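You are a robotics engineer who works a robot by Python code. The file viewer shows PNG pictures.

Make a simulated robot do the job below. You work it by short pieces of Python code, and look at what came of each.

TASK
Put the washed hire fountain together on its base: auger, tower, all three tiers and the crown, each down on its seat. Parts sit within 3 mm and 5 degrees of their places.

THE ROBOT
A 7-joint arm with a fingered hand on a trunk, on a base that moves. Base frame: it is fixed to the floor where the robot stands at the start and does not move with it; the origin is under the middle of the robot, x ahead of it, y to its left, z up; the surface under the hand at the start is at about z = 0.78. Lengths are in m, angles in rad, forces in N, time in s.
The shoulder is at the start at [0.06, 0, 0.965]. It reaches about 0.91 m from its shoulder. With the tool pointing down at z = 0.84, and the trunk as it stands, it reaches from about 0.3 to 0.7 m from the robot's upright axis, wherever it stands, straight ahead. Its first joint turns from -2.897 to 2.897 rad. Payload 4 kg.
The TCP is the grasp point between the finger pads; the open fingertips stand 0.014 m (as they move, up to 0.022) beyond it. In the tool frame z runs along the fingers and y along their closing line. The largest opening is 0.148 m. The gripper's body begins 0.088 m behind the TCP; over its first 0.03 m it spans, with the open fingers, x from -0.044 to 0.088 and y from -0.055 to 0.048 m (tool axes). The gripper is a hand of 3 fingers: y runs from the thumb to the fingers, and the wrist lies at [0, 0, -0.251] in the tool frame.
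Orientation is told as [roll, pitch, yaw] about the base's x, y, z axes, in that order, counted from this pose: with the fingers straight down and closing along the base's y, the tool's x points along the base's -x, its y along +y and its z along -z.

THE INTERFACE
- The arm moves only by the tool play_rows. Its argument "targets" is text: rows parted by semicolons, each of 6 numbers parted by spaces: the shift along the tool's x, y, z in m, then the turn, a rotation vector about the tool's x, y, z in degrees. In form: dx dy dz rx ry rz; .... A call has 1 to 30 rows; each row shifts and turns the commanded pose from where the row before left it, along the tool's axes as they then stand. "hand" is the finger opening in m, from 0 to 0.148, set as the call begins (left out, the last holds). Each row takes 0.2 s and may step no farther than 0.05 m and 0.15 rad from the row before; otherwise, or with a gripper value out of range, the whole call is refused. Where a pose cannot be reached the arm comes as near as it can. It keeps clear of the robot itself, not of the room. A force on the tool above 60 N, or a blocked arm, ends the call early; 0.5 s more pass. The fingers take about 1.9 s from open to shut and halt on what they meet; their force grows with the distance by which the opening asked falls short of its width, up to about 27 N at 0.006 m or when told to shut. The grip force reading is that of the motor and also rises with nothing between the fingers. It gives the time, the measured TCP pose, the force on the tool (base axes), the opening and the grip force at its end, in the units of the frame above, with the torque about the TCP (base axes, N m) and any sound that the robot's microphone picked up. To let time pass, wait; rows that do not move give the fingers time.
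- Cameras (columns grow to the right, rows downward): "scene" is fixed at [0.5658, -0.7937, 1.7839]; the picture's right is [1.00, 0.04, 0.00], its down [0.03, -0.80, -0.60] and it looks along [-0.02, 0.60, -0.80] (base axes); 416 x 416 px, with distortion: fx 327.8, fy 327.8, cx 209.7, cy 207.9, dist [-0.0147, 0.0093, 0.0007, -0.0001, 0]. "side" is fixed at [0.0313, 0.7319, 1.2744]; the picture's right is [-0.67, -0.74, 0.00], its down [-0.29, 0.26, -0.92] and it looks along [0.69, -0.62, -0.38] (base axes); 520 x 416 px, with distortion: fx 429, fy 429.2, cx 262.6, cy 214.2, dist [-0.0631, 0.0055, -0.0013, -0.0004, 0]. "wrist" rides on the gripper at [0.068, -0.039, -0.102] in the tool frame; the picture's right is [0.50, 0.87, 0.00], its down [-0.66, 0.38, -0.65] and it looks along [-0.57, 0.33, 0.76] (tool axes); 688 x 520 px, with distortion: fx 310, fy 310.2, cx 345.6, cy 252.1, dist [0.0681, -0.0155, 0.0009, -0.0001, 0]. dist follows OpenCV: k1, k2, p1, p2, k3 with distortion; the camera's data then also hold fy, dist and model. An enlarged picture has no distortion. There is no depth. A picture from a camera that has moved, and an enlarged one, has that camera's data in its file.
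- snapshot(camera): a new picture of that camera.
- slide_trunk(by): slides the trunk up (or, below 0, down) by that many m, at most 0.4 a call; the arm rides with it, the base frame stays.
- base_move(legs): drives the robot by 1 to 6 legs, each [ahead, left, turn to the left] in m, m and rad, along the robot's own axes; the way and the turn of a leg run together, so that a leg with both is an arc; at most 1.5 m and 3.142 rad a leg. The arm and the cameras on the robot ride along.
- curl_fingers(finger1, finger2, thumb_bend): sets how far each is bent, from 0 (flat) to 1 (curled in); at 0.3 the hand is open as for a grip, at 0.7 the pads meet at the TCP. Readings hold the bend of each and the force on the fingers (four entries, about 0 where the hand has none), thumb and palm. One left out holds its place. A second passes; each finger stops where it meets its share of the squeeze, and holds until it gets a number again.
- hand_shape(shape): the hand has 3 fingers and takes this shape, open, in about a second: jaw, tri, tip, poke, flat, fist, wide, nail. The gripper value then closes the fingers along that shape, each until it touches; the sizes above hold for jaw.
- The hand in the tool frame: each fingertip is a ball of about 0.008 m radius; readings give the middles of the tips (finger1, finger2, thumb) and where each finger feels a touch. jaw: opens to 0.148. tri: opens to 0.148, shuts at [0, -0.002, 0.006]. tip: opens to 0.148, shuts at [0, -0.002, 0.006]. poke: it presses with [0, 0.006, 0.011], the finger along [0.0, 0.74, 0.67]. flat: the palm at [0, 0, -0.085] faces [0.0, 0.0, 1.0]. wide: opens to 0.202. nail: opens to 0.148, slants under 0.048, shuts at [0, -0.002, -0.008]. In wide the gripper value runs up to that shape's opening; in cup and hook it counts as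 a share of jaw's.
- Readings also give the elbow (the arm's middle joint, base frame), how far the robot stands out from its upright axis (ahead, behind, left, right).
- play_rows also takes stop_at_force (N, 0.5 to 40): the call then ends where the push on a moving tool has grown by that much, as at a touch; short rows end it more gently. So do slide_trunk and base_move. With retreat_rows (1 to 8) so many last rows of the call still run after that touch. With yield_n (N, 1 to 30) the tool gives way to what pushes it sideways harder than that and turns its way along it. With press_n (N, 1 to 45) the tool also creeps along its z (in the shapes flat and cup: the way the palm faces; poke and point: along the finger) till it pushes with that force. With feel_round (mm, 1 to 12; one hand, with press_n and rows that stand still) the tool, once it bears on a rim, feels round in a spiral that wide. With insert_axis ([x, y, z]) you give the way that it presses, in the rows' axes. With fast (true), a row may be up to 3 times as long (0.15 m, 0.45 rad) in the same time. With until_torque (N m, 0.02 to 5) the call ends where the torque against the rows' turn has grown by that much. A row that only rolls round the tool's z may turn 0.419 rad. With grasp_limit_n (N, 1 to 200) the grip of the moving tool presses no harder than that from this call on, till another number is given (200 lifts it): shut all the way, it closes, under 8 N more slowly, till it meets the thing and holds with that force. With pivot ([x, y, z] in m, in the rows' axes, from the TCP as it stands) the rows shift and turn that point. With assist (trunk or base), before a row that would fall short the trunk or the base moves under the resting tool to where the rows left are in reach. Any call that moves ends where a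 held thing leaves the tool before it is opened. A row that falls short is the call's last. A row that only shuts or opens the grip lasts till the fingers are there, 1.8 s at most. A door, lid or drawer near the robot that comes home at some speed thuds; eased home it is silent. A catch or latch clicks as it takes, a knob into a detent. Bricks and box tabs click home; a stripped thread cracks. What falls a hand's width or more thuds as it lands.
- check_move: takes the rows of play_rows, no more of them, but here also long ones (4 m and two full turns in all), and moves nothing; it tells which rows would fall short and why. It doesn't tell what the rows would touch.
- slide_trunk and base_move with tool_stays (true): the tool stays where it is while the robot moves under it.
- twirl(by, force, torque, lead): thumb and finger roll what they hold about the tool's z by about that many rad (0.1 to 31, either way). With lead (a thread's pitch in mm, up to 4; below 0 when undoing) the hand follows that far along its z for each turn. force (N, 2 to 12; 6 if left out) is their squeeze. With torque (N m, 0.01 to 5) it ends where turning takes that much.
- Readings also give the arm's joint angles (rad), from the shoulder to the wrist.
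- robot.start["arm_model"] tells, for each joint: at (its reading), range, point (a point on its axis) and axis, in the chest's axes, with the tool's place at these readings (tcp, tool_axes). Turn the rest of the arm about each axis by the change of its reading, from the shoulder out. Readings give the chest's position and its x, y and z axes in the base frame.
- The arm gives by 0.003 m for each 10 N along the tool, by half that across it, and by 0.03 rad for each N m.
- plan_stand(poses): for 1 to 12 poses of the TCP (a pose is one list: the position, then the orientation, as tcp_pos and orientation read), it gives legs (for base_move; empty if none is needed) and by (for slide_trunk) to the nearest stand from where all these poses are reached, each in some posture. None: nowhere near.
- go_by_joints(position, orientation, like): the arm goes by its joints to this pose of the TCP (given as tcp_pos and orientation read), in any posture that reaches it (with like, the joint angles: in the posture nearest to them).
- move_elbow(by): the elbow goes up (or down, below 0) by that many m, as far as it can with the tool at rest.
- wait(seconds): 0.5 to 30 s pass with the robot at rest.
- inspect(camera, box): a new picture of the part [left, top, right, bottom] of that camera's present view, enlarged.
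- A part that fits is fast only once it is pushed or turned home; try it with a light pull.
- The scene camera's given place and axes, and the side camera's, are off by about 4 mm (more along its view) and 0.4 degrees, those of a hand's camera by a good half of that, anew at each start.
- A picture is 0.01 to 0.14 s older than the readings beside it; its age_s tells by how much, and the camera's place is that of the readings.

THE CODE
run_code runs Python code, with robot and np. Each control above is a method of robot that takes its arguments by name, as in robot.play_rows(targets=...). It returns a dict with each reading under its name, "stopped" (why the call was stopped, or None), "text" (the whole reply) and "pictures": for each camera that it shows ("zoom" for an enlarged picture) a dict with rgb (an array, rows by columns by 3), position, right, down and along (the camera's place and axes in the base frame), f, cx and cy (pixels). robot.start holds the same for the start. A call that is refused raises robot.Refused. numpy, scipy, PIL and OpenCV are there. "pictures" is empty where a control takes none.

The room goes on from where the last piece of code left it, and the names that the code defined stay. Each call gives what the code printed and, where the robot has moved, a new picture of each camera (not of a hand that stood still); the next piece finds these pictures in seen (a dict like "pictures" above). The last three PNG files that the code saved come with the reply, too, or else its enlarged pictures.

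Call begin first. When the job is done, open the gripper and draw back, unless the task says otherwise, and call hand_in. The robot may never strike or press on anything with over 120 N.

Request:
begin()

```text
The code runs in /workdir/runs/start0.
clock: 0.0
tcp_pos: [0.3487, 0.188, 1.0802]
orientation: [0.001, 0.0, -0.001]
force: [0.5, -0.6, 0.1]
moment: [-0.01, 0.02, -0.01]
finger_gap: 0.1479
gripper_force: 0.0
shape: jaw
bend: [0.3, 0.3, 0.3]
finger forces: [0.0, 0.0, 0.0, 0.0, 0.0, 0.1]
fingertips: [[0.0711, 0.0413, 0.0065], [-0.0704, 0.0419, 0.0058], [-0.0004, -0.0827, 0.0061]]
joint angles: [-0.469, -0.049, 0.103, 1.644, 0.005, 1.546, -0.998]
elbow: [0.0753, 0.0119, 1.3043]
trunk travel left (down, up): [-0.4, 0.19]
robot x, y, heading: [-0.0037, -0.0023, -0.007]
stands out: [0.431, 0.285, 0.328, 0.261]
chest position: [0.0005, 0.0, 0.965]
chest axes: [[1.0, 0.0, 0.0], [0.0, 1.0, -0.0001], [0.0, 0.0001, 1.0]]
at 0 s; pictures: scene, wrist, side
```

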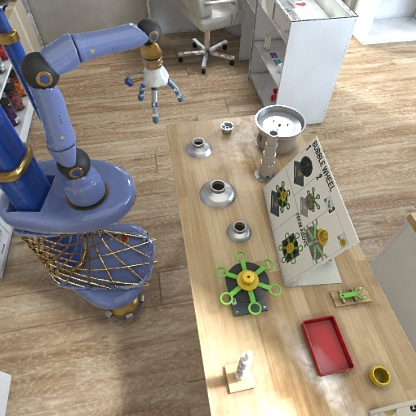

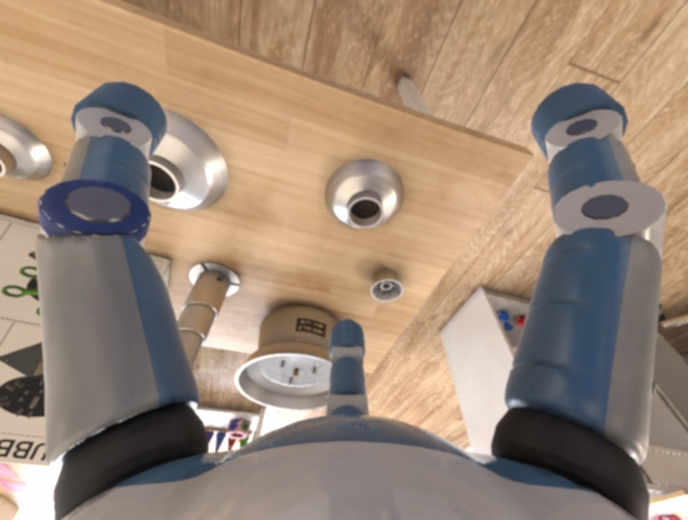

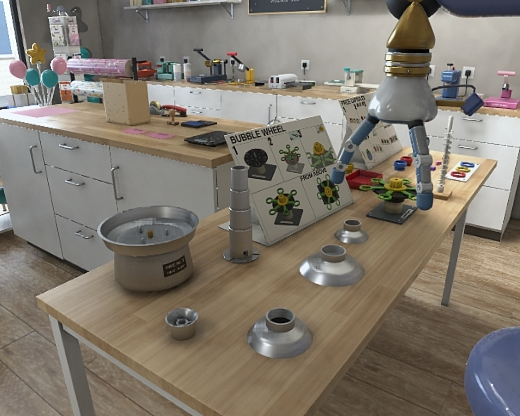

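```python
import json
print(robot.start.keys())
print(robot.start['arm_model'])
from PIL import Image
def save(rgb,name): Image.fromarray(np.asarray(rgb).astype(np.uint8)).save(name)
Z={}
for n,cam,box in [('a','side',[85,190,215,300]),('b','side',[195,150,295,270]),('c','side',[150,290,330,370])]:
    r=robot.inspect(camera=cam,box=box)
    z=r['pictures']['zoom'];Z[n]=z
    print({k:v for k,v in z.items() if k!='rgb'}, z['rgb'].shape)
```

```text
dict_keys(['stopped', 'text', 'clock', 'tcp_pos', 'orientation', 'force', 'moment', 'finger_gap', 'gripper_force', 'shape', 'bend', 'finger forces', 'fingertips', 'joint angles', 'elbow', 'trunk travel left (down, up)', 'robot x, y, heading', 'stands out', 'chest position', 'chest axes', 'pictures', 'arm_model'])
{'at': [-0.46949, -0.04887, 0.10332, 1.64445, 0.00489, 1.54566, -0.99798], 'range': [[-2.86234, 2.86234], [-1.46608, 2.05949], [-2.56563, 2.56563], [0.03491, 2.56563], [-2.86234, 2.86234], [-2.00713, 2.00713], [-3.00197, 3.00197]], 'point': [[0.06, -0.0001, -0.1617], [0.06, -0.0001, 0.0002], [0.0556, -0.0023, 0.1011], [0.076, 0.0122, 0.3382], [0.1636, 0.0689, 0.3721], [0.3484, 0.188, 0.3666], [0.3484, 0.188, 0.2966]], 'axis': [[0.0, 0.0001, -1.0], [-0.4524, 0.8918, 0.0001], [-0.0436, -0.0222, 0.9988], [-0.5418, 0.8405, -0.005], [0.8403, 0.5416, -0.0249], [-0.5417, 0.8405, -0.0001], [0.0001, 0.0, -1.0]], 'slides': [False, False, False, False, False, False, False], 'tcp': [0.3484, 0.188, 0.1159], 'tool_axes': [[-1.0, 0.0003, -0.0001], [0.0003, 1.0, 0.0], [0.0001, 0.0, -1.0]]}
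{'position': array([0.0313, 0.7319, 1.2744]), 'right': array([-0.669 , -0.7432,  0.    ]), 'down': array([-0.2852,  0.2567, -0.9234]), 'along': array([ 0.6863, -0.6178, -0.3838]), 'f': 1605.7, 'cx': 685.9, 'cy': 91.1, 'age_s': 0.082} (417, 520, 3)
{'position': array([0.0313, 0.7319, 1.2744]), 'right': array([-0.669 , -0.7432,  0.    ]), 'down': array([-0.2852,  0.2567, -0.9234]), 'along': array([ 0.6863, -0.6178, -0.3838]), 'f': 1489.4, 'cx': 321.2, 'cy': 223.1, 'age_s': 0.082} (417, 520, 3)
{'position': array([0.0313, 0.7319, 1.2744]), 'right': array([-0.669 , -0.7432,  0.    ]), 'down': array([-0.2852,  0.2567, -0.9234]), 'along': array([ 0.6863, -0.6178, -0.3838]), 'f': 1224.2, 'cx': 325.5, 'cy': -125.4, 'age_s': 0.082} (417, 520, 3)
at 0 s; pictures: 002_zoom.png, 003_zoom.png, 004_zoom.png
```

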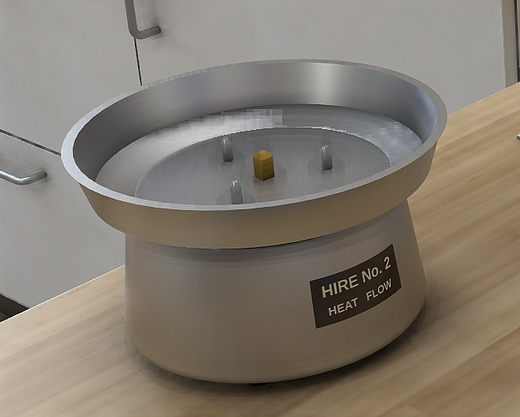

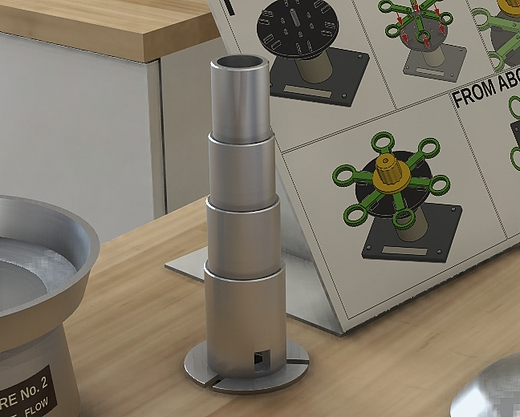

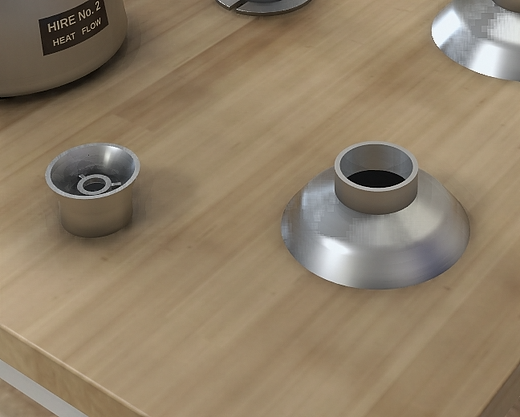

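```python
for n,cam,box in [('d','side',[400,105,490,205]),('e','scene',[205,335,275,405]),('f','scene',[240,95,320,190])]:
    r=robot.inspect(camera=cam,box=box)
    z=r['pictures']['zoom'];Z[n]=z
    print({k:v for k,v in z.items() if k!='rgb'}, z['rgb'].shape)
```

```text
{'position': array([0.0313, 0.7319, 1.2744]), 'right': array([-0.669 , -0.7432,  0.    ]), 'down': array([-0.2852,  0.2567, -0.9234]), 'along': array([ 0.6863, -0.6178, -0.3838]), 'f': 1751.9, 'cx': -497.5, 'cy': 454.8, 'age_s': 0.082} (417, 520, 3)
{'position': array([ 0.5658, -0.7937,  1.7839]), 'right': array([0.9992, 0.0407, 0.    ]), 'down': array([ 0.0325, -0.7976, -0.6023]), 'along': array([-0.0245,  0.6018, -0.7982]), 'f': 1935.2, 'cx': 28.4, 'cy': -751.5, 'age_s': 0.088} (416, 416, 3)
{'position': array([ 0.5658, -0.7937,  1.7839]), 'right': array([0.9992, 0.0407, 0.    ]), 'down': array([ 0.0325, -0.7976, -0.6023]), 'along': array([-0.0245,  0.6018, -0.7982]), 'f': 1428.2, 'cx': -99.3, 'cy': 493.9, 'age_s': 0.088} (416, 416, 3)
at 0 s; pictures: 005_zoom.png, 006_zoom.png, 007_zoom.png
```

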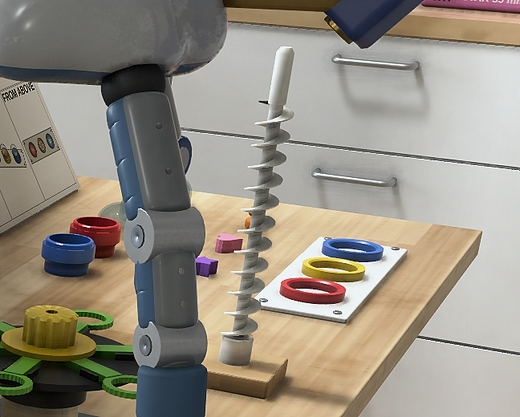

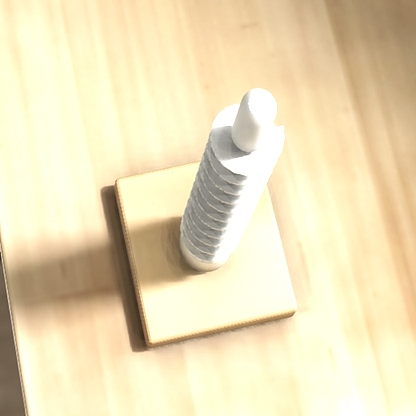

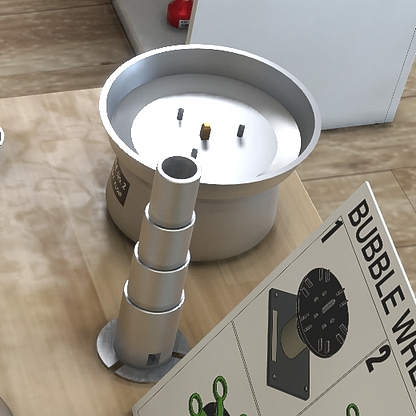

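```python
import cv2, time
from scipy.spatial.transform import Rotation as Rot
from scipy.optimize import least_squares
np.set_printoptions(precision=4,suppress=True,linewidth=150)
S0=robot.start['pictures']
for k,v in S0.items(): print(k,{a:b for a,b in v.items() if a!='rgb'})
def camR(c): return np.array([c['right'],c['down'],c['along']],float)
def Kd(c):
    K=np.array([[c['f'],0,c['cx']],[0,c.get('fy',c['f']),c['cy']],[0,0,1.]])
    d=np.array(c.get('dist',[0,0,0,0,0]),float)
    return K,d
def ray(c,uv):
    K,d=Kd(c)
    p=cv2.undistortPoints(np.array([[uv]],float),K,d)[0,0]
    v=camR(c).T@np.array([p[0],p[1],1]); return np.array(c['position'],float),v/np.linalg.norm(v)
def proj(c,P):
    K,d=Kd(c); P=np.atleast_2d(np.array(P,float))
    Q=(P-np.array(c['position']))@camR(c).T
    return cv2.projectPoints(Q,np.zeros(3),np.zeros(3),K,d)[0][:,0]
def onz(c,uv,z):
    o,v=ray(c,uv); return o+v*(z-o[2])/v[2]
def tri(*obs):
    A=np.zeros((3,3));b=np.zeros(3);rs=[]
    for c,uv in obs:
        o,v=ray(c,uv);M=np.eye(3)-np.outer(v,v);A+=M;b+=M@o;rs.append((o,M))
    p=np.linalg.solve(A,b)
    return p,[round(float(np.linalg.norm(M@(p-o)))*1000,1) for o,M in rs]
print('stub top',tri((Z['a'],(263,154)),(Z['f'],(205.5,125))))
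print('tower top',tri((Z['b'],(239.5,62)),(Z['f'],(179,168))))
print('auger top',tri((Z['d'],(286,48)),(Z['e'],(260,99))))
print('auger bot',tri((Z['d'],(235,360)),(Z['e'],(203,252))))
print('mid top',tri((S0['side'],(280,314)),(S0['scene'],(198,142)),(S0['wrist'],(365,208))))
print('big top',tri((S0['side'],(334,250)),(S0['scene'],(217,186))))
print('small top',tri((S0['side'],(352,223)),(S0['scene'],(239,226))))
print('crown top',tri((S0['side'],(181,316)),(S0['scene'],(227,125)),(S0['wrist'],(387,289))))
print('corner',tri((S0['side'],(36,296)),(S0['wrist'],(371,368))),tri((S0['scene'],(167,124)),(S0['wrist'],(531,152))))
```

```text
scene {'position': array([ 0.5658, -0.7937,  1.7839]), 'right': array([0.9992, 0.0407, 0.    ]), 'down': array([ 0.0325, -0.7976, -0.6023]), 'along': array([-0.0245,  0.6018, -0.7982]), 'f': 327.8, 'cx': 209.7, 'cy': 207.9, 'fy': 327.8, 'dist': array([-0.0147,  0.0093,  0.0007, -0.0001,  0.    ]), 'model': 'radial', 'age_s': 0.088}
wrist {'position': array([0.2797, 0.1494, 1.181 ]), 'right': array([-0.4993,  0.8664, -0.0008]), 'down': array([0.6556, 0.3784, 0.6534]), 'along': array([ 0.5664,  0.3258, -0.757 ]), 'f': 310.0, 'cx': 345.6, 'cy': 252.1, 'fy': 310.2, 'dist': array([ 0.0681, -0.0155,  0.0009, -0.0001,  0.    ]), 'model': 'radial', 'age_s': 0.08}
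side {'position': array([0.0313, 0.7319, 1.2744]), 'right': array([-0.669 , -0.7432,  0.    ]), 'down': array([-0.2852,  0.2567, -0.9234]), 'along': array([ 0.6863, -0.6178, -0.3838]), 'f': 429.0, 'cx': 262.6, 'cy': 214.2, 'fy': 429.2, 'dist': array([-0.0631,  0.0055, -0.0013, -0.0004,  0.    ]), 'model': 'radial', 'age_s': 0.082}
stub top (array([0.8189, 0.35  , 0.8848]), [1.0, 1.0])
tower top (array([0.7596, 0.147 , 0.9995]), [0.7, 0.7])
auger top (array([ 0.6394, -0.6174,  1.0483]), [2.2, 2.2])
auger bot (array([ 0.6387, -0.623 ,  0.7945]), [0.6, 0.6])
mid top (array([0.4715, 0.2891, 0.8216]), [5.4, 1.1, 4.4])
big top (array([0.5619, 0.035 , 0.8281]), [2.0, 2.0])
small top (array([ 0.6441, -0.1401,  0.8168]), [0.9, 0.9])
crown top (array([0.5963, 0.4161, 0.8133]), [3.0, 1.2, 3.7])
corner (array([0.9042, 0.5834, 0.7701]), [6.8, 6.8]) (array([0.3107, 0.4436, 0.7866]), [3.5, 3.5])
at 0 s; pictures: none, as the robot has not moved
```

```python
sc=S0['scene'];sd=S0['side']
for n,uv,z in [('near edge a',(167,124),.78),('near edge b',(211,415),.78),('far edge',(416,352),.78),('far edge2',(362,243),.78),('cab c1',(322,123),0),('cab c2',(268,112),0),('cab c3',(250,75),0),('cab top',(355,17),.9),('chair',(205,72),0),('chair',(178,57),0),('chair',(232,62),0),('sign',(285,287),.78),('sign',(341,283),.78),('sign',(263,190),.78),('wheel',(108,313),0),('wheel',(135,315),0),('wheel',(143,297),0)]:
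    print(n,onz(sc,uv,z))
for n,uv,z in [('corner',(36,296),.78),('corner',(497,160),.78),('edge',(300,415),.78),('edge',(205,415),.78),('sign',(267,245),.78),('sign',(213,228),.78)]:
    print(n,onz(sd,uv,z))
FT={}
for b in [0.0,0.1,0.2,0.3,0.4,0.5,0.6,0.65,0.7]:
    r=robot.curl_fingers(finger1=b,finger2=b,thumb_bend=b)
    FT[b]=np.array(r['fingertips']);print(b,r['bend'],r['fingertips'],r['finger_gap'])
print(r['text'])
```

```text
near edge a [0.3113 0.4553 0.78  ]
near edge b [ 0.5659 -0.7116  0.78  ]
far edge [ 1.1525 -0.5338  0.78  ]
far edge2 [ 1.0831 -0.1709  0.78  ]
cab c1 [1.4286 1.4944 0.    ]
cab c2 [0.9792 1.6255 0.    ]
cab c3 [0.8415 2.2092 0.    ]
cab top [1.3645 1.3665 0.9   ]
chair [0.3952 2.2449 0.    ]
chair [0.0976 2.5224 0.    ]
chair [0.6642 2.4455 0.    ]
sign [ 0.7926 -0.3485  0.78  ]
sign [ 0.9777 -0.3273  0.78  ]
sign [0.7446 0.0616 0.78  ]
wheel [-0.0183 -0.1946  0.    ]
wheel [ 0.1322 -0.1993  0.    ]
wheel [ 0.1594 -0.0955  0.    ]
corner [0.9005 0.5853 0.78  ]
corner [ 0.6834 -1.2542  0.78  ]
edge [0.3264 0.3945 0.78  ]
edge [0.4167 0.4951 0.78  ]
sign [0.7551 0.0652 0.78  ]
sign [0.9334 0.106  0.78  ]
0.0 [0.04, 0.04, 0.0] [[0.0966, 0.0563, -0.0113], [-0.0956, 0.056, -0.0122], [0.0003, -0.1119, -0.0156]] 0.1777
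0.1 [0.1, 0.1, 0.05] [[0.0913, 0.0532, -0.0082], [-0.0906, 0.0518, -0.0065], [0.0008, -0.1048, -0.0083]] 0.166
0.2 [0.2, 0.2, 0.09] [[0.0813, 0.0468, 0.0004], [-0.0806, 0.0463, 0.0008], [0.0005, -0.0925, -0.0001]] 0.1473
0.3 [0.3, 0.3, 0.3] [[0.0712, 0.0412, 0.0056], [-0.071, 0.0408, 0.0066], [0.0001, -0.0819, 0.0068]] 0.1274
0.4 [0.4, 0.39, 0.36] [[0.0546, 0.0325, 0.0055], [-0.0571, 0.0332, 0.0058], [-0.0003, -0.0692, 0.0056]] 0.1005
0.5 [0.5, 0.5, 0.5] [[0.0391, 0.0228, 0.0056], [-0.0389, 0.0229, 0.0053], [0.0002, -0.0451, 0.0058]] 0.0634
0.6 [0.6, 0.6, 0.6] [[0.0242, 0.013, 0.0059], [-0.0229, 0.0144, 0.0063], [-0.0007, -0.027, 0.0061]] 0.0314
0.65 [0.65, 0.65, 0.65] [[0.015, 0.0085, 0.0063], [-0.0158, 0.0086, 0.0062], [0.0003, -0.018, 0.0056]] 0.0152
0.7 [0.69, 0.69, 0.7] [[0.0083, 0.0047, 0.007], [-0.0081, 0.0045, 0.0058], [0.0006, -0.008, 0.0056]] 0.0001
clock: 8.6
tcp_pos: [0.3487, 0.188, 1.0802]
orientation: [0.001, 0.0, -0.001]
force: [0.9, 0.0, -0.4]
mean force: [0.06, 0.2, -0.18]
moment: [0.02, 0.0, -0.01]
finger_gap: 0.0001
gripper_force: 0.0
shape: fingers
bend: [0.69, 0.69, 0.7]
finger forces: [0.0, 0.0, 0.1, 0.0, 0.1, 0.1]
fingertips: [[0.0083, 0.0047, 0.007], [-0.0081, 0.0045, 0.0058], [0.0006, -0.008, 0.0056]]
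joint angles: [-0.469, -0.049, 0.103, 1.644, 0.005, 1.546, -0.998]
elbow: [0.0753, 0.0119, 1.3043]
trunk travel left (down, up): [-0.4, 0.19]
robot x, y, heading: [-0.0037, -0.0023, -0.007]
stands out: [0.4, 0.285, 0.328, 0.261]
chest position: [0.0005, 0.0, 0.965]
chest axes: [[1.0, 0.0, 0.0], [0.0, 1.0, -0.0001], [0.0, 0.0001, 1.0]]
at 9 s; pictures: scene, wrist, side
```

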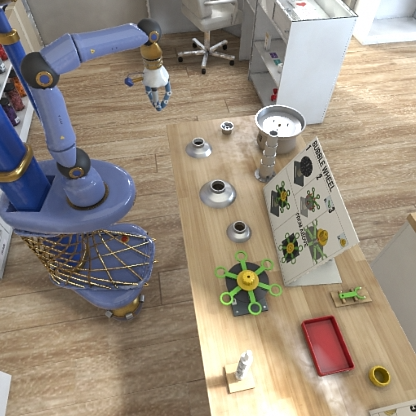

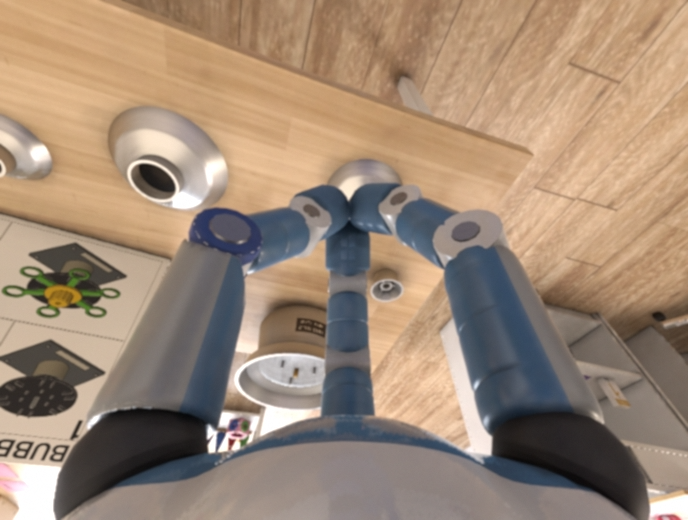

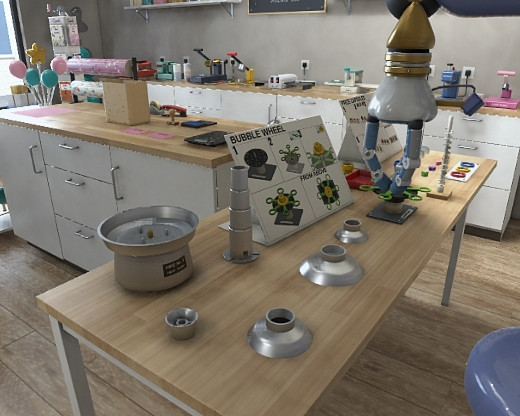

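```python
r=robot.inspect(camera='side',box=[320,20,500,215]); Z['hand']=r['pictures']['zoom']
r=robot.curl_fingers(finger1=0.4,finger2=0.4,thumb_bend=0.7)
for b in [0.8,0.9,1.0]:
    r=robot.curl_fingers(thumb_bend=b)
    print(b,r['bend'],r['fingertips'],r['finger forces'])
r=robot.inspect(camera='side',box=[320,20,500,215]); Z['hand2']=r['pictures']['zoom']
r=robot.inspect(camera='scene',box=[115,40,195,130]); Z['hand3']=r['pictures']['zoom']
```

```text
0.8 [0.4, 0.4, 0.82] [[0.0548, 0.032, 0.0065], [-0.0549, 0.0321, 0.0063], [0.0002, 0.0102, -0.0091]] [0.0, 0.0, 0.1, 0.0, 0.1, 0.0]
0.9 [0.4, 0.4, 0.92] [[0.0548, 0.032, 0.0065], [-0.0549, 0.0321, 0.0063], [0.0002, 0.0209, -0.0269]] [0.0, 0.0, 0.1, 0.0, 0.1, 0.1]
1.0 [0.4, 0.4, 1.0] [[0.0548, 0.032, 0.0065], [-0.0549, 0.0321, 0.0063], [0.0, 0.0277, -0.0419]] [0.0, 0.0, 0.0, 0.1, 0.1, 0.0]
at 14 s; pictures: scene, wrist, side, 018_zoom.png, 023_zoom.png, 024_zoom.png
```

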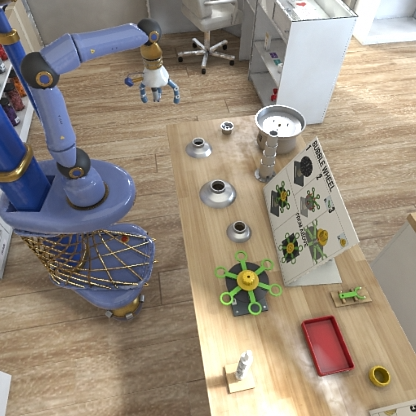

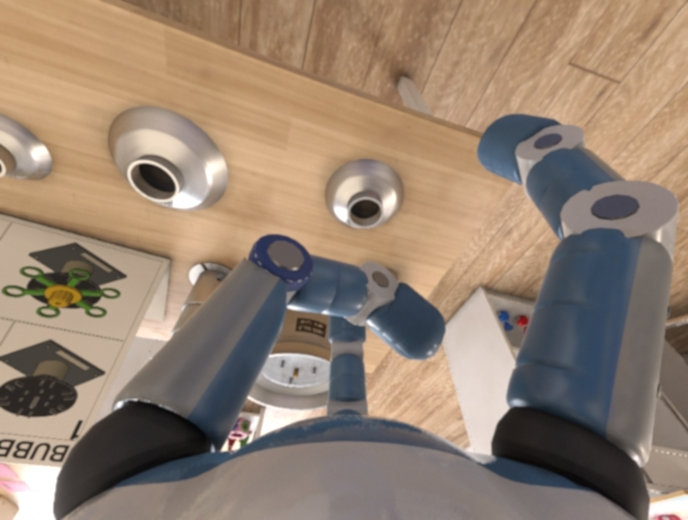

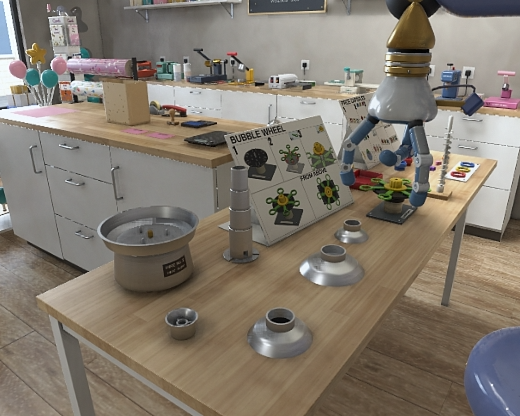

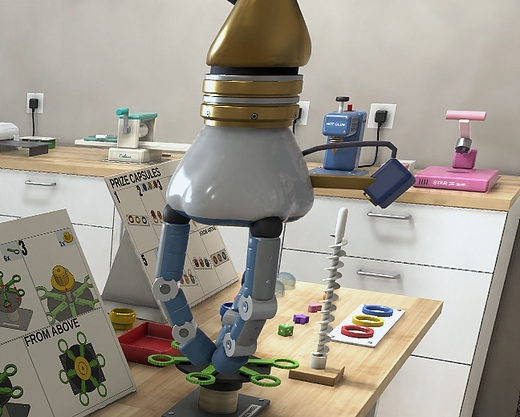

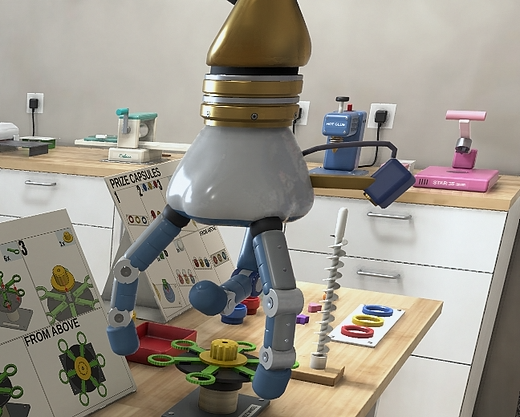

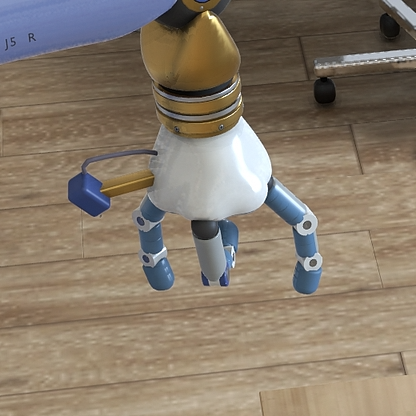

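```python
R0=np.diag([-1.,1,-1])
def o2R(o): return Rot.from_euler('xyz',o).as_matrix()@R0
def R2o(R): return Rot.from_matrix(R@R0).as_euler('xyz')
def Rz(a): return Rot.from_rotvec([0,0,a]).as_matrix()
def Rv(v): return Rot.from_rotvec(v).as_matrix()
ST={}
def upd(r):
    ST['r']=r;ST['p']=np.array(r['tcp_pos'],float);ST['R']=o2R(r['orientation']);return r
def show(r=None,f=False):
    r=r or ST['r']
    print('t',r['clock'],'p',r['tcp_pos'],'o',r['orientation'],'F',r.get('mean force',r['force']),'M',r['moment'],'gap',r['finger_gap'],'gf',r['gripper_force'],'stop',r['stopped'])
    if f: print('  tips',r['fingertips'],'ff',r['finger forces'],'bend',r['bend'],'\n  q',r['joint angles'],'elbow',r['elbow'],'base',r['robot x, y, heading'],'trunk',r['trunk travel left (down, up)'])
    for l in r['text'].split('\n'):
        if any(w in l.lower() for w in ['sound','short','heard','thud','click','slip','felt']): print('  !!',l)
def mkrows(p0,Ra,p1,Rb,step=0.03,astep=0.1,nmin=1):
    rv=Rot.from_matrix(Ra.T@Rb).as_rotvec();d=np.array(p1)-p0
    n=max(nmin,int(np.ceil(np.linalg.norm(d)/step-1e-9)),int(np.ceil(np.linalg.norm(rv)/astep-1e-9)))
    rows=[];R=Ra.copy()
    for i in range(n):
        rows.append(np.r_[R.T@d/n,np.degrees(rv/n)]);R=R@Rv(rv/n)
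    return rows
def fmt(rows): return '; '.join(' '.join('%.5f'%x for x in r) for r in rows)
def go(p=None,R=None,step=0.03,astep=0.1,v=True,still=0,**kw):
    p=ST['p'] if p is None else np.array(p,float);R=ST['R'] if R is None else R
    rows=mkrows(ST['p'],ST['R'],p,R,step,astep)+[np.zeros(6)]*still
    for i in range(0,len(rows),30):
        r=upd(robot.play_rows(targets=fmt(rows[i:i+30]),**kw))
        if r['stopped']: break
    e=np.linalg.norm(ST['p']-p);ea=np.linalg.norm(Rot.from_matrix(ST['R'].T@R).as_rotvec())
    if v: show(r)
    if v and(e>0.002 or ea>0.015): print('  err',round(e,4),round(ea,4))
    return r
def rel(d,**kw): return go(ST['p']+np.array(d,float),**kw)
def chk(p,R):
    rv=Rot.from_matrix(ST['R'].T@R).as_rotvec()
    rows=mkrows(ST['p'],ST['R'],p,R,0.08,0.25)
    return robot.check_move(targets=fmt(rows))['text']
def hand(g,n=1,**kw): return upd(robot.play_rows(targets=fmt([np.zeros(6)]*n),hand=g,**kw))
def wait(s=0.5): return upd(robot.wait(seconds=s))
def down(yaw): return Rz(yaw)@R0
def snap(cam):
    r=robot.snapshot(camera=cam);c=r['pictures'][cam];c['tp']=ST['p'].copy();c['tR']=ST['R'].copy();c['cam']=cam;return c
def zoom(cam,box):
    W,H={'wrist':(688,520),'side':(520,416),'scene':(416,416)}[cam]
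    b=[int(round(x)) for x in box];b=[max(b[0],0),max(b[1],0),min(b[2],W),min(b[3],H)]
    c=robot.inspect(camera=cam,box=b)['pictures']['zoom'];c['tp']=ST['p'].copy();c['tR']=ST['R'].copy();c['cam']=cam;return c
w=S0['wrist'];Rs=o2R(robot.start['orientation']);ps=np.array(robot.start['tcp_pos'])
CP=Rs.T@(np.array(w['position'])-ps);CR=camR(w)@Rs
print(CP,CR)
def wcam(p=None,R=None):
    p=ST['p'] if p is None else p;R=ST['R'] if R is None else R
    c={k:w[k] for k in['f','fy','cx','cy','dist']};M=CR@R.T
    c.update(position=p+R@CP,right=M[0],down=M[1],along=M[2]);return c
def zoomat(cam,P,size):
    c=wcam() if cam=='wrist' else S0[cam]
    uv=proj(c,P)[0];d=(np.array(P)-c['position'])@np.array(c['along']);h=max(size/2*c['f']/d,10)
    return zoom(cam,[uv[0]-h,uv[1]-h,uv[0]+h,uv[1]+h])
r=upd(robot.hand_shape(shape='jaw'));show(r,True)
print(r['stands out'])
Z['big']=zoomat('side',[0.562,0.035,0.805],0.14)
Z['small']=zoomat('side',[0.644,-0.14,0.80],0.12)
Z['mid']=zoomat('side',[0.4715,0.289,0.80],0.11)
print(robot.plan_stand(poses=[[0.819,0.35,1.35,0,0,-1.3],[0.819,0.35,1.1,0,0,-1.3]])['text'])
```

```text
[ 0.069  -0.0386 -0.1008] [[ 0.5002  0.8659  0.0017]
 [-0.6552  0.3797 -0.653 ]
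 [-0.5661  0.3256  0.7573]]
t 14.7 p [0.3487, 0.188, 1.0802] o [0.001, 0.0, -0.001] F [0.3, 0.8, 0.0] M [-0.02, 0.02, 0.01] gap 0.1141 gf 0.0 stop None
  tips [[0.0589, 0.0338, 0.0065], [-0.0586, 0.0336, 0.0057], [0.0002, -0.0663, 0.0066]] ff [0.0, 0.0, 0.0, 0.0, 0.0, 0.1] bend [0.38, 0.38, 0.42] 
  q [-0.469, -0.049, 0.103, 1.644, 0.005, 1.546, -0.998] elbow [0.0753, 0.0119, 1.3043] base [-0.0037, -0.0023, -0.007] trunk [-0.4, 0.19]
[0.425, 0.285, 0.328, 0.261]
legs: None
by: None
at 15 s; pictures: scene, wrist, side, 027_zoom.png, 028_zoom.png, 029_zoom.png
```

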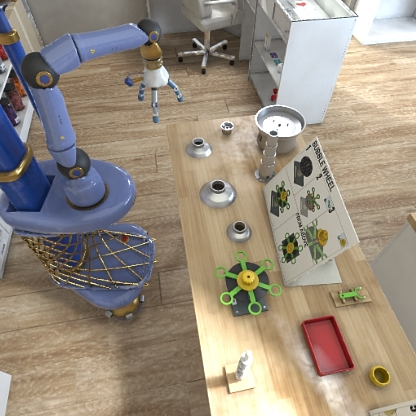

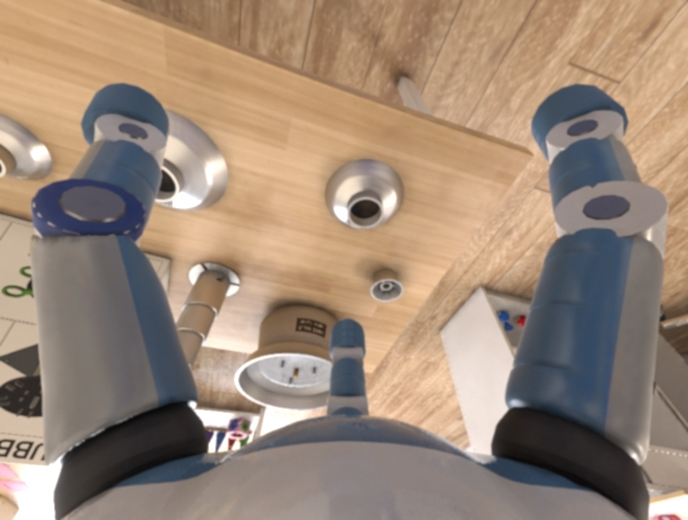

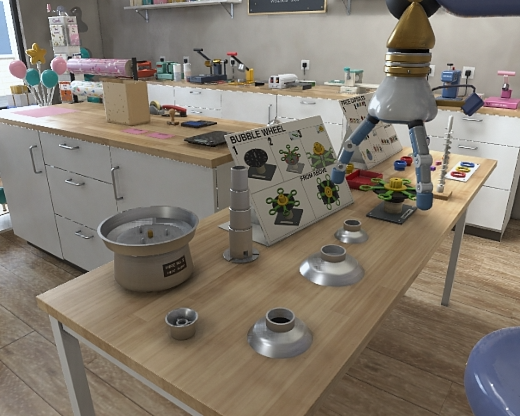

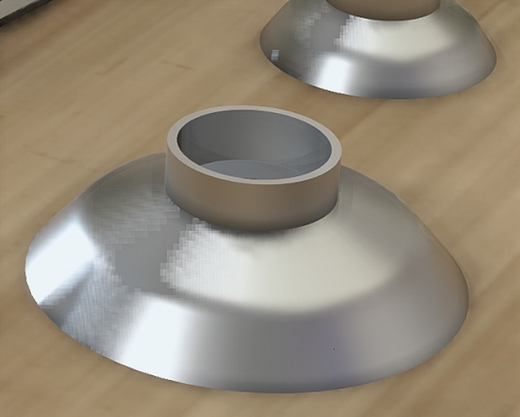

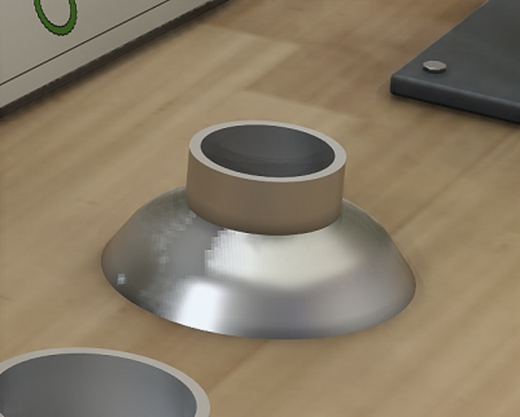

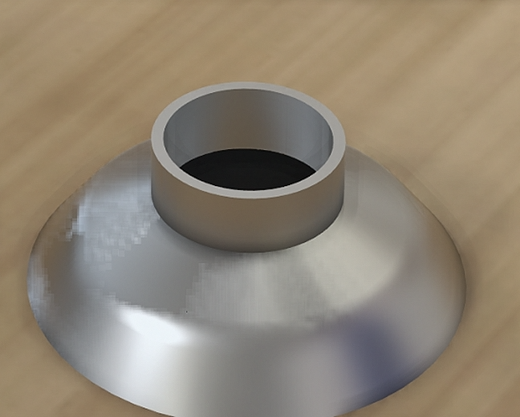

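```python
def circ(x,y,z,r,n=90,a0=0,a1=2*np.pi):
    t=np.linspace(a0,a1,n,endpoint=False);return np.c_[x+r*np.cos(t),y+r*np.sin(t),np.full(n,z)]
def fitc(obs,x0,fix=()):
    x0=np.array(x0,float);free=[i for i in range(4) if i not in fix]
    def res(v):
        x=x0.copy();x[free]=v;out=[]
        for c,pts in obs:
            uv=proj(c,circ(*x,n=720))
            for p in pts:
                d=uv-np.array(p);i=np.argmin((d**2).sum(1));t=uv[(i+1)%720]-uv[i-1];t/=np.linalg.norm(t)
                out.append(d[i,0]*t[1]-d[i,1]*t[0])
        return out
    s=least_squares(res,x0[free],x_scale=1e-3,diff_step=1e-5);x=x0.copy();x[free]=s.x
    return x,round(float(np.sqrt(np.mean(s.fun**2))),2)
TZ=0.78
def zfrom(c,uv,xy):
    o,v=ray(c,uv);t=((np.array(xy)-o[:2])@v[:2])/(v[:2]@v[:2]);return o[2]+t*v[2]
def zr(c,pts,xy,z0,r0): return fitc([(c,pts)],[xy[0],xy[1],z0,r0],fix=(0,1))
x,e=fitc([(Z['big'],[(25,268),(468,300),(270,392),(100,359),(400,373)])],[0.562,0.035,TZ,0.06],fix=(2,));print('big rim',x,e)
print(' collar o',zr(Z['big'],[(166,138),(341,150),(245,105),(262,184)],x[:2],.825,.025),' i',zr(Z['big'],[(177,139),(332,150),(245,110),(262,179)],x[:2],.825,.022),'low',zr(Z['big'],[(166,190),(338,200),(255,231)],x[:2],.81,.025))
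x,e=fitc([(Z['small'],[(101,260),(416,287),(280,339),(160,317),(370,326)])],[0.644,-.14,TZ,0.04],fix=(2,));print('small rim',x,e)
print(' collar o',zr(Z['small'],[(188,145),(347,158),(262,121),(273,181)],x[:2],.815,.02),' i',zr(Z['small'],[(201,146),(335,157),(262,126),(273,176)],x[:2],.815,.017),'low',zr(Z['small'],[(187,198),(342,210),(270,235)],x[:2],.80,.02))
x,e=fitc([(Z['c'],[(281,229),(470,230),(376,288),(310,273),(440,273)])],[0.4715,.289,TZ,0.05],fix=(2,));print('mid rim',x,e)
print(' collar o',zr(Z['mid'],[(151,138),(346,141),(247,82),(250,198)],x[:2],.82,.022),' i',zr(Z['mid'],[(163,138),(334,141),(247,89),(250,190)],x[:2],.82,.02),'low',zr(Z['mid'],[(152,192),(344,196),(248,252)],x[:2],.80,.022))
x,e=fitc([(Z['b'],[(184,364),(309,363),(247,392),(280,386)])],[0.76,.147,TZ+.002,0.04],fix=(2,));print('tower foot',x,e)
for pts,z0 in [([(210,63),(269,63),(240,55),(240,70)],1.0),([(208,135),(275,135),(241,144)],.95),([(206,201),(280,201),(243,212)],.91),([(204,267),(286,267),(245,281)],.86)]:
    print(' step',zr(Z['b'],pts,x[:2],z0,.02))
print('bowl rim',fitc([(Z['a'],[(61,153),(447,110),(290,60),(240,209),(130,204),(400,163),(150,79)]),(Z['f'],[(98,103),(321,130),(200,44),(230,185),(130,60),(290,76)])],[.819,.35,.9,.09]))
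for a,b in [((226,139),(180,109)),((326,146),(241,126)),((236,182),(194,149)),((228,161),(180.5,121)),((326,169),(240,137)),((264,177),(205,138))]: print('pin',tri((Z['a'],a),(Z['f'],b)))
AM=robot.start['arm_model'];q0=np.array(AM['at']);qr=np.array(AM['range']);AP=np.array(AM['point']);AX=np.array(AM['axis']);AX/=np.linalg.norm(AX,axis=1)[:,None]
def fk(q):
    R=np.eye(3);t=np.zeros(3);pts=[]
    for i in range(7):
        pts.append(R@AP[i]+t);Ri=Rv(AX[i]*(q[i]-q0[i]));t=t+R@(AP[i]-Ri@AP[i]);R=R@Ri
    return R@np.array(AM['tcp'])+t,R@np.array(AM['tool_axes']).T,pts
def ik(p,R,base,cz,seeds=None,n=8,marg=0.03):
    B=Rz(base[2]);pl=B.T@(np.array(p)-np.array([base[0],base[1],cz]));Rl=B.T@R;best=None;rs=np.random.RandomState(0)
    for k in range(n):
        s=np.array(seeds if(k==0 and seeds is not None) else q0+(k>0)*rs.randn(7)*np.array([.7,.5,.7,.5,1,.7,1.5]));s=np.clip(s,qr[:,0]+marg+.01,qr[:,1]-marg-.01)
        def f(q):
            a,b,_=fk(q);return np.r_[a-pl,0.2*Rot.from_matrix(b.T@Rl).as_rotvec(),1e-4*(q-s)]
        o=least_squares(f,s,bounds=(qr[:,0]+marg,qr[:,1]-marg),max_nfev=60);e=np.linalg.norm(o.fun[:6])
        if best is None or e<best[1]-1e-4:best=(o.x,e)
        if best[1]<3e-4:break
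    return best
for d in [0.4,0.45,0.5,0.55,0.6,0.65,0.7]:
    print(d,[(z,round(ik([d,0,z],down(0),[0,0,0],1.155,n=2)[1],3)) for z in [0.95,1.1,1.2,1.28,1.31,1.33,1.35]])
```

```text
big rim [0.5633 0.0394 0.78   0.0738] 1.84
 collar o (array([0.5633, 0.0394, 0.8302, 0.0285]), 0.32)  i (array([0.5633, 0.0394, 0.8301, 0.0252]), 1.14) low (array([0.5633, 0.0394, 0.8133, 0.0286]), 1.41)
small rim [ 0.6437 -0.1398  0.78    0.0458] 0.81
 collar o (array([ 0.6437, -0.1398,  0.8187,  0.0227]), 0.78)  i (array([ 0.6437, -0.1398,  0.8186,  0.0191]), 0.88) low (array([ 0.6437, -0.1398,  0.8018,  0.0224]), 1.08)
mid rim [0.4734 0.2928 0.78   0.059 ] 1.06
 collar o (array([0.4734, 0.2928, 0.8235, 0.0256]), 1.5)  i (array([0.4734, 0.2928, 0.8235, 0.0224]), 1.56) low (array([0.4734, 0.2928, 0.8067, 0.0255]), 2.03)
tower foot [0.7587 0.1478 0.782  0.044 ] 0.26
 step (array([0.7587, 0.1478, 1.0002, 0.019 ]), 0.71)
 step (array([0.7587, 0.1478, 0.9521, 0.0225]), 0.12)
 step (array([0.7587, 0.1478, 0.9057, 0.0254]), 0.23)
 step (array([0.7587, 0.1478, 0.8572, 0.0284]), 0.65)
bowl rim (array([0.8207, 0.3501, 0.9026, 0.1065]), 2.65)
pin (array([0.8006, 0.3718, 0.8984]), [12.4, 12.4])
pin (array([0.8352, 0.3158, 0.8901]), [19.8, 19.8])
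pin (array([0.8202, 0.3593, 0.8604]), [13.2, 13.2])
pin (array([0.8032, 0.3711, 0.884 ]), [12.1, 12.1])
pin (array([0.8365, 0.3172, 0.8754]), [20.5, 20.5])
pin (array([0.8211, 0.3498, 0.8692]), [1.1, 1.1])
0.4 [(0.95, np.float64(0.0)), (1.1, np.float64(0.0)), (1.2, np.float64(0.0)), (1.28, np.float64(0.0)), (1.31, np.float64(0.0)), (1.33, np.float64(0.0)), (1.35, np.float64(0.0))]
0.45 [(0.95, np.float64(0.0)), (1.1, np.float64(0.0)), (1.2, np.float64(0.0)), (1.28, np.float64(0.0)), (1.31, np.float64(0.0)), (1.33, np.float64(0.0)), (1.35, np.float64(0.0))]
0.5 [(0.95, np.float64(0.0)), (1.1, np.float64(0.0)), (1.2, np.float64(0.0)), (1.28, np.float64(0.0)), (1.31, np.float64(0.0)), (1.33, np.float64(0.0)), (1.35, np.float64(0.0))]
0.55 [(0.95, np.float64(0.0)), (1.1, np.float64(0.0)), (1.2, np.float64(0.0)), (1.28, np.float64(0.0)), (1.31, np.float64(0.0)), (1.33, np.float64(0.0)), (1.35, np.float64(0.008))]
0.6 [(0.95, np.float64(0.0)), (1.1, np.float64(0.0)), (1.2, np.float64(0.0)), (1.28, np.float64(0.0)), (1.31, np.float64(0.01)), (1.33, np.float64(0.019)), (1.35, np.float64(0.027))]
0.65 [(0.95, np.float64(0.0)), (1.1, np.float64(0.0)), (1.2, np.float64(0.0)), (1.28, np.float64(0.024)), (1.31, np.float64(0.035)), (1.33, np.float64(0.043)), (1.35, np.float64(0.052))]
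0.7 [(0.95, np.float64(0.0)), (1.1, np.float64(0.003)), (1.2, np.float64(0.027)), (1.28, np.float64(0.052)), (1.31, np.float64(0.062)), (1.33, np.float64(0.07)), (1.35, np.float64(0.078))]
at 15 s; pictures: none, as the robot has not moved
```

```python
r=upd(robot.slide_trunk(by=0.18));show(r,True);print(r['stands out'],r['chest position'])
r=go([0.0,0.40,1.25],down(1.0));show(r,True);print(r['stands out'],r['chest position'])
Z['rob']=zoom('scene',[0,0,220,340])
```

```text
t 17.7 p [0.3488, 0.1892, 1.2593] o [0.001, 0.0, -0.001] F [0.0, 0.3, -0.4] M [0.01, -0.04, 0.01] gap 0.1479 gf 0.2 stop None
  tips [[0.0707, 0.0412, 0.0054], [-0.0701, 0.0407, 0.0053], [0.0002, -0.0814, 0.0051]] ff [0.0, 0.0, 0.0, 0.0, 0.1, 0.0] bend [0.3, 0.3, 0.3] 
  q [-0.435, -0.049, 0.138, 1.641, 0.007, 1.548, -0.998] elbow [0.0753, 0.014, 1.4824] base [-0.0037, -0.0023, -0.007] trunk [-0.58, 0.01]
[0.431, 0.285, 0.328, 0.261] [-0.0003, -0.0001, 1.1444]
t 21.0 p [0.0004, 0.3992, 1.251] o [-0.002, -0.004, 0.999] F [0.6, 0.0, -0.5] M [0.06, 0.01, -0.01] gap 0.1479 gf 0.0 stop None
t 21.0 p [0.0004, 0.3992, 1.251] o [-0.002, -0.004, 0.999] F [0.6, 0.0, -0.5] M [0.06, 0.01, -0.01] gap 0.1479 gf 0.0 stop None
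  tips [[0.0707, 0.0412, 0.0054], [-0.0701, 0.0407, 0.0053], [0.0002, -0.0814, 0.0051]] ff [0.0, 0.0, 0.1, 0.0, 0.0, 0.0] bend [0.3, 0.3, 0.3] 
  q [-1.037, 0.171, 0.803, 1.47, -0.127, 1.552, -0.735] elbow [0.0813, 0.0844, 1.4714] base [-0.0037, -0.0023, -0.007] trunk [-0.58, 0.01]
[0.261, 0.285, 0.489, 0.261] [-0.0005, -0.0006, 1.1444]
at 21 s; pictures: scene, wrist, side, 034_zoom.png
```

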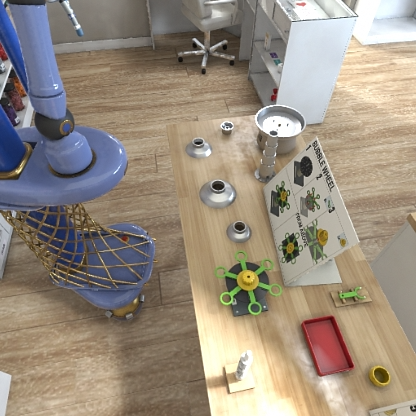

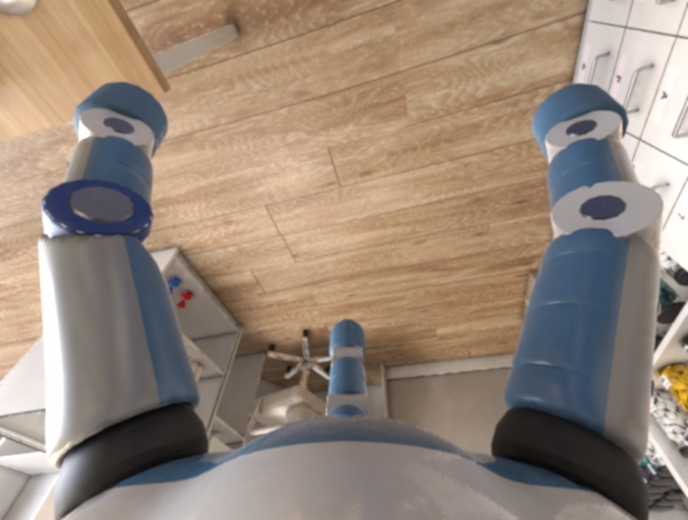

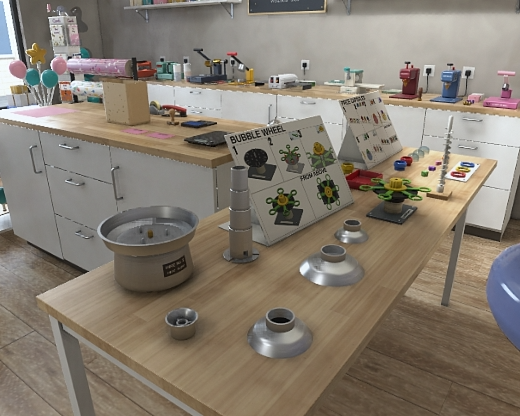

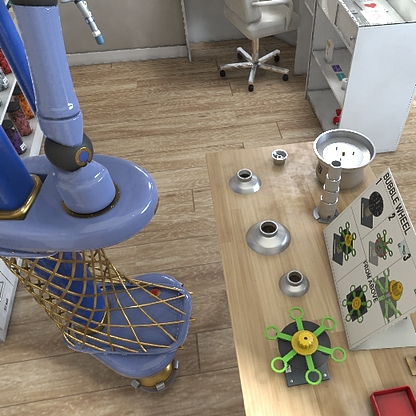

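```python
c=seen['wrist']
for n,uv in [('cab behind',(585,5)),('cab behind',(574,80)),('shelf',(528,272)),('shelf',(527,305)),('wall',(385,378)),('wall',(510,366)),('cab',(243,325)),('leg',(238,32)),('chair',(305,330))]: print(n,onz(c,uv,0))
for uv in [(12,230),(0,290),(10,375),(45,75)]: print('scene',uv,onz(sc,uv,0))
for uv in [(18,240),(100,290),(160,270),(500,240)]: print('side',uv,onz(sd,uv,0))
print('platform front',onz(seen['scene'],(127,165),0.93),onz(S0['scene'],(136,195),0.75), tri((seen['side'],(490,275)),(seen['scene'],(122,152))))
TU=np.array([np.cos(.215),np.sin(.215)]);TV=np.array([-TU[1],TU[0]]);TC=np.array([0.311,0.452])
def uv2xy(u,v): return TC+u*TU+v*TV
print(uv2xy(0.4,0.32))
```

```text
cab behind [-0.7866  0.4473  0.    ]
cab behind [-0.8487  0.6687  0.    ]
shelf [-1.0207  1.6942  0.    ]
shelf [-1.1111  2.0015  0.    ]
wall [-0.2134  2.9497  0.    ]
wall [-1.216   2.7703  0.    ]
cab [0.8237 2.1384 0.    ]
leg [0.3818 0.4504 0.    ]
chair [0.3912 2.224  0.    ]
scene (12, 230) [-0.7683  0.3194  0.    ]
scene (0, 290) [-0.671  -0.0887  0.    ]
scene (10, 375) [-0.4329 -0.5217  0.    ]
scene (45, 75) [-1.1848  2.1326  0.    ]
side (18, 240) [3.0896 0.2424 0.    ]
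side (100, 290) [2.1014 0.0655 0.    ]
side (160, 270) [ 2.0767 -0.2928  0.    ]
side (500, 240) [ 0.8715 -2.2221  0.    ]
platform front [0.232  0.0327 0.93  ] [0.2313 0.0395 0.75  ] (array([0.2095, 0.0917, 0.9386]), [5.9, 5.9])
[0.6335 0.85  ]
at 21 s; pictures: none, as the robot has not moved
```

```python
def wrap(a): return (a+np.pi)%(2*np.pi)-np.pi
def bpose(): return np.array(ST['r']['robot x, y, heading'],float)
def drive(x=None,y=None,th=None,**kw):
    b=bpose();legs=[]
    if x is not None:
        d=Rz(b[2]).T@np.array([x-b[0],y-b[1],0]);legs.append([float(d[0]),float(d[1]),0.])
    if th is not None: legs.append([0.,0.,float(wrap(th-b[2]))])
    r=upd(robot.base_move(legs=legs,**kw));print('base',r['robot x, y, heading'],'tcp',r['tcp_pos'],r['orientation'],'stop',r['stopped']);return r
go([0.28,0.28,1.25],down(0.2));r=go([0.40,0.0,1.25],down(-0.523));show(r,True)
r=drive(-0.15,0.45)
if not r['stopped']: r=drive(-0.12,0.92,-0.7)
if not r['stopped']: r=drive(0.62,1.0,-1.356)
print(r['text'])
```

```text
t 23.6 p [0.278, 0.2812, 1.2459] o [-0.002, 0.005, 0.205] F [0.1, -0.6, -1.0] M [-0.04, -0.04, -0.02] gap 0.1479 gf 0.1 stop None
  err 0.0047 0.0074
t 26.3 p [0.4007, -0.0028, 1.254] o [0.001, 0.0, -0.521] F [-0.2, -0.3, -0.6] M [0.01, 0.02, 0.0] gap 0.1479 gf 0.0 stop None
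  err 0.0049 0.0022
t 26.3 p [0.4007, -0.0028, 1.254] o [0.001, 0.0, -0.521] F [-0.2, -0.3, -0.6] M [0.01, 0.02, 0.0] gap 0.1479 gf 0.0 stop None
  tips [[0.0707, 0.0412, 0.0054], [-0.0701, 0.0407, 0.0053], [0.0002, -0.0814, 0.0051]] ff [0.0, 0.0, 0.0, 0.0, 0.0, 0.0] bend [0.3, 0.3, 0.3] 
  q [-0.115, -0.061, -0.115, 1.677, -0.007, 1.525, -1.051] elbow [0.0765, -0.0024, 1.4811] base [-0.0037, -0.0023, -0.007] trunk [-0.58, 0.01]
base [-0.1518, 0.4529, 0.002] tcp [0.2488, 0.4507, 1.2527] [0.001, -0.002, -0.523] stop None
base [-0.1162, 0.9224, -0.691] tcp [0.186, 0.6642, 1.2531] [-0.001, 0.0, -1.212] stop None
base [0.623, 0.9995, -1.351] tcp [0.7059, 0.6059, 1.2529] [0.0, -0.001, -1.872] stop None
clock: 41.5
tcp_pos: [0.7059, 0.6059, 1.2529]
orientation: [0.0, -0.001, -1.872]
force: [0.8, 0.1, -0.1]
moment: [-0.01, -0.03, 0.0]
finger_gap: 0.1479
gripper_force: 0.1
shape: jaw
bend: [0.3, 0.3, 0.3]
finger forces: [0.0, 0.0, 0.0, 0.1, 0.0, 0.0]
fingertips: [[0.0707, 0.0412, 0.0054], [-0.0701, 0.0407, 0.0053], [0.0002, -0.0814, 0.0051]]
joint angles: [-0.115, -0.063, -0.115, 1.677, -0.007, 1.525, -1.051]
elbow: [0.6335, 0.9228, 1.4793]
trunk travel left (down, up): [-0.579, 0.011]
robot x, y, heading: [0.623, 0.9995, -1.351]
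stands out: [0.492, 0.308, 0.328, 0.327]
chest position: [0.6223, 0.9984, 1.1436]
chest axes: [[0.2153, -0.9765, 0.0], [0.9765, 0.2153, -0.0001], [0.0001, 0.0, 1.0]]
at 41 s; pictures: scene, wrist, side
```

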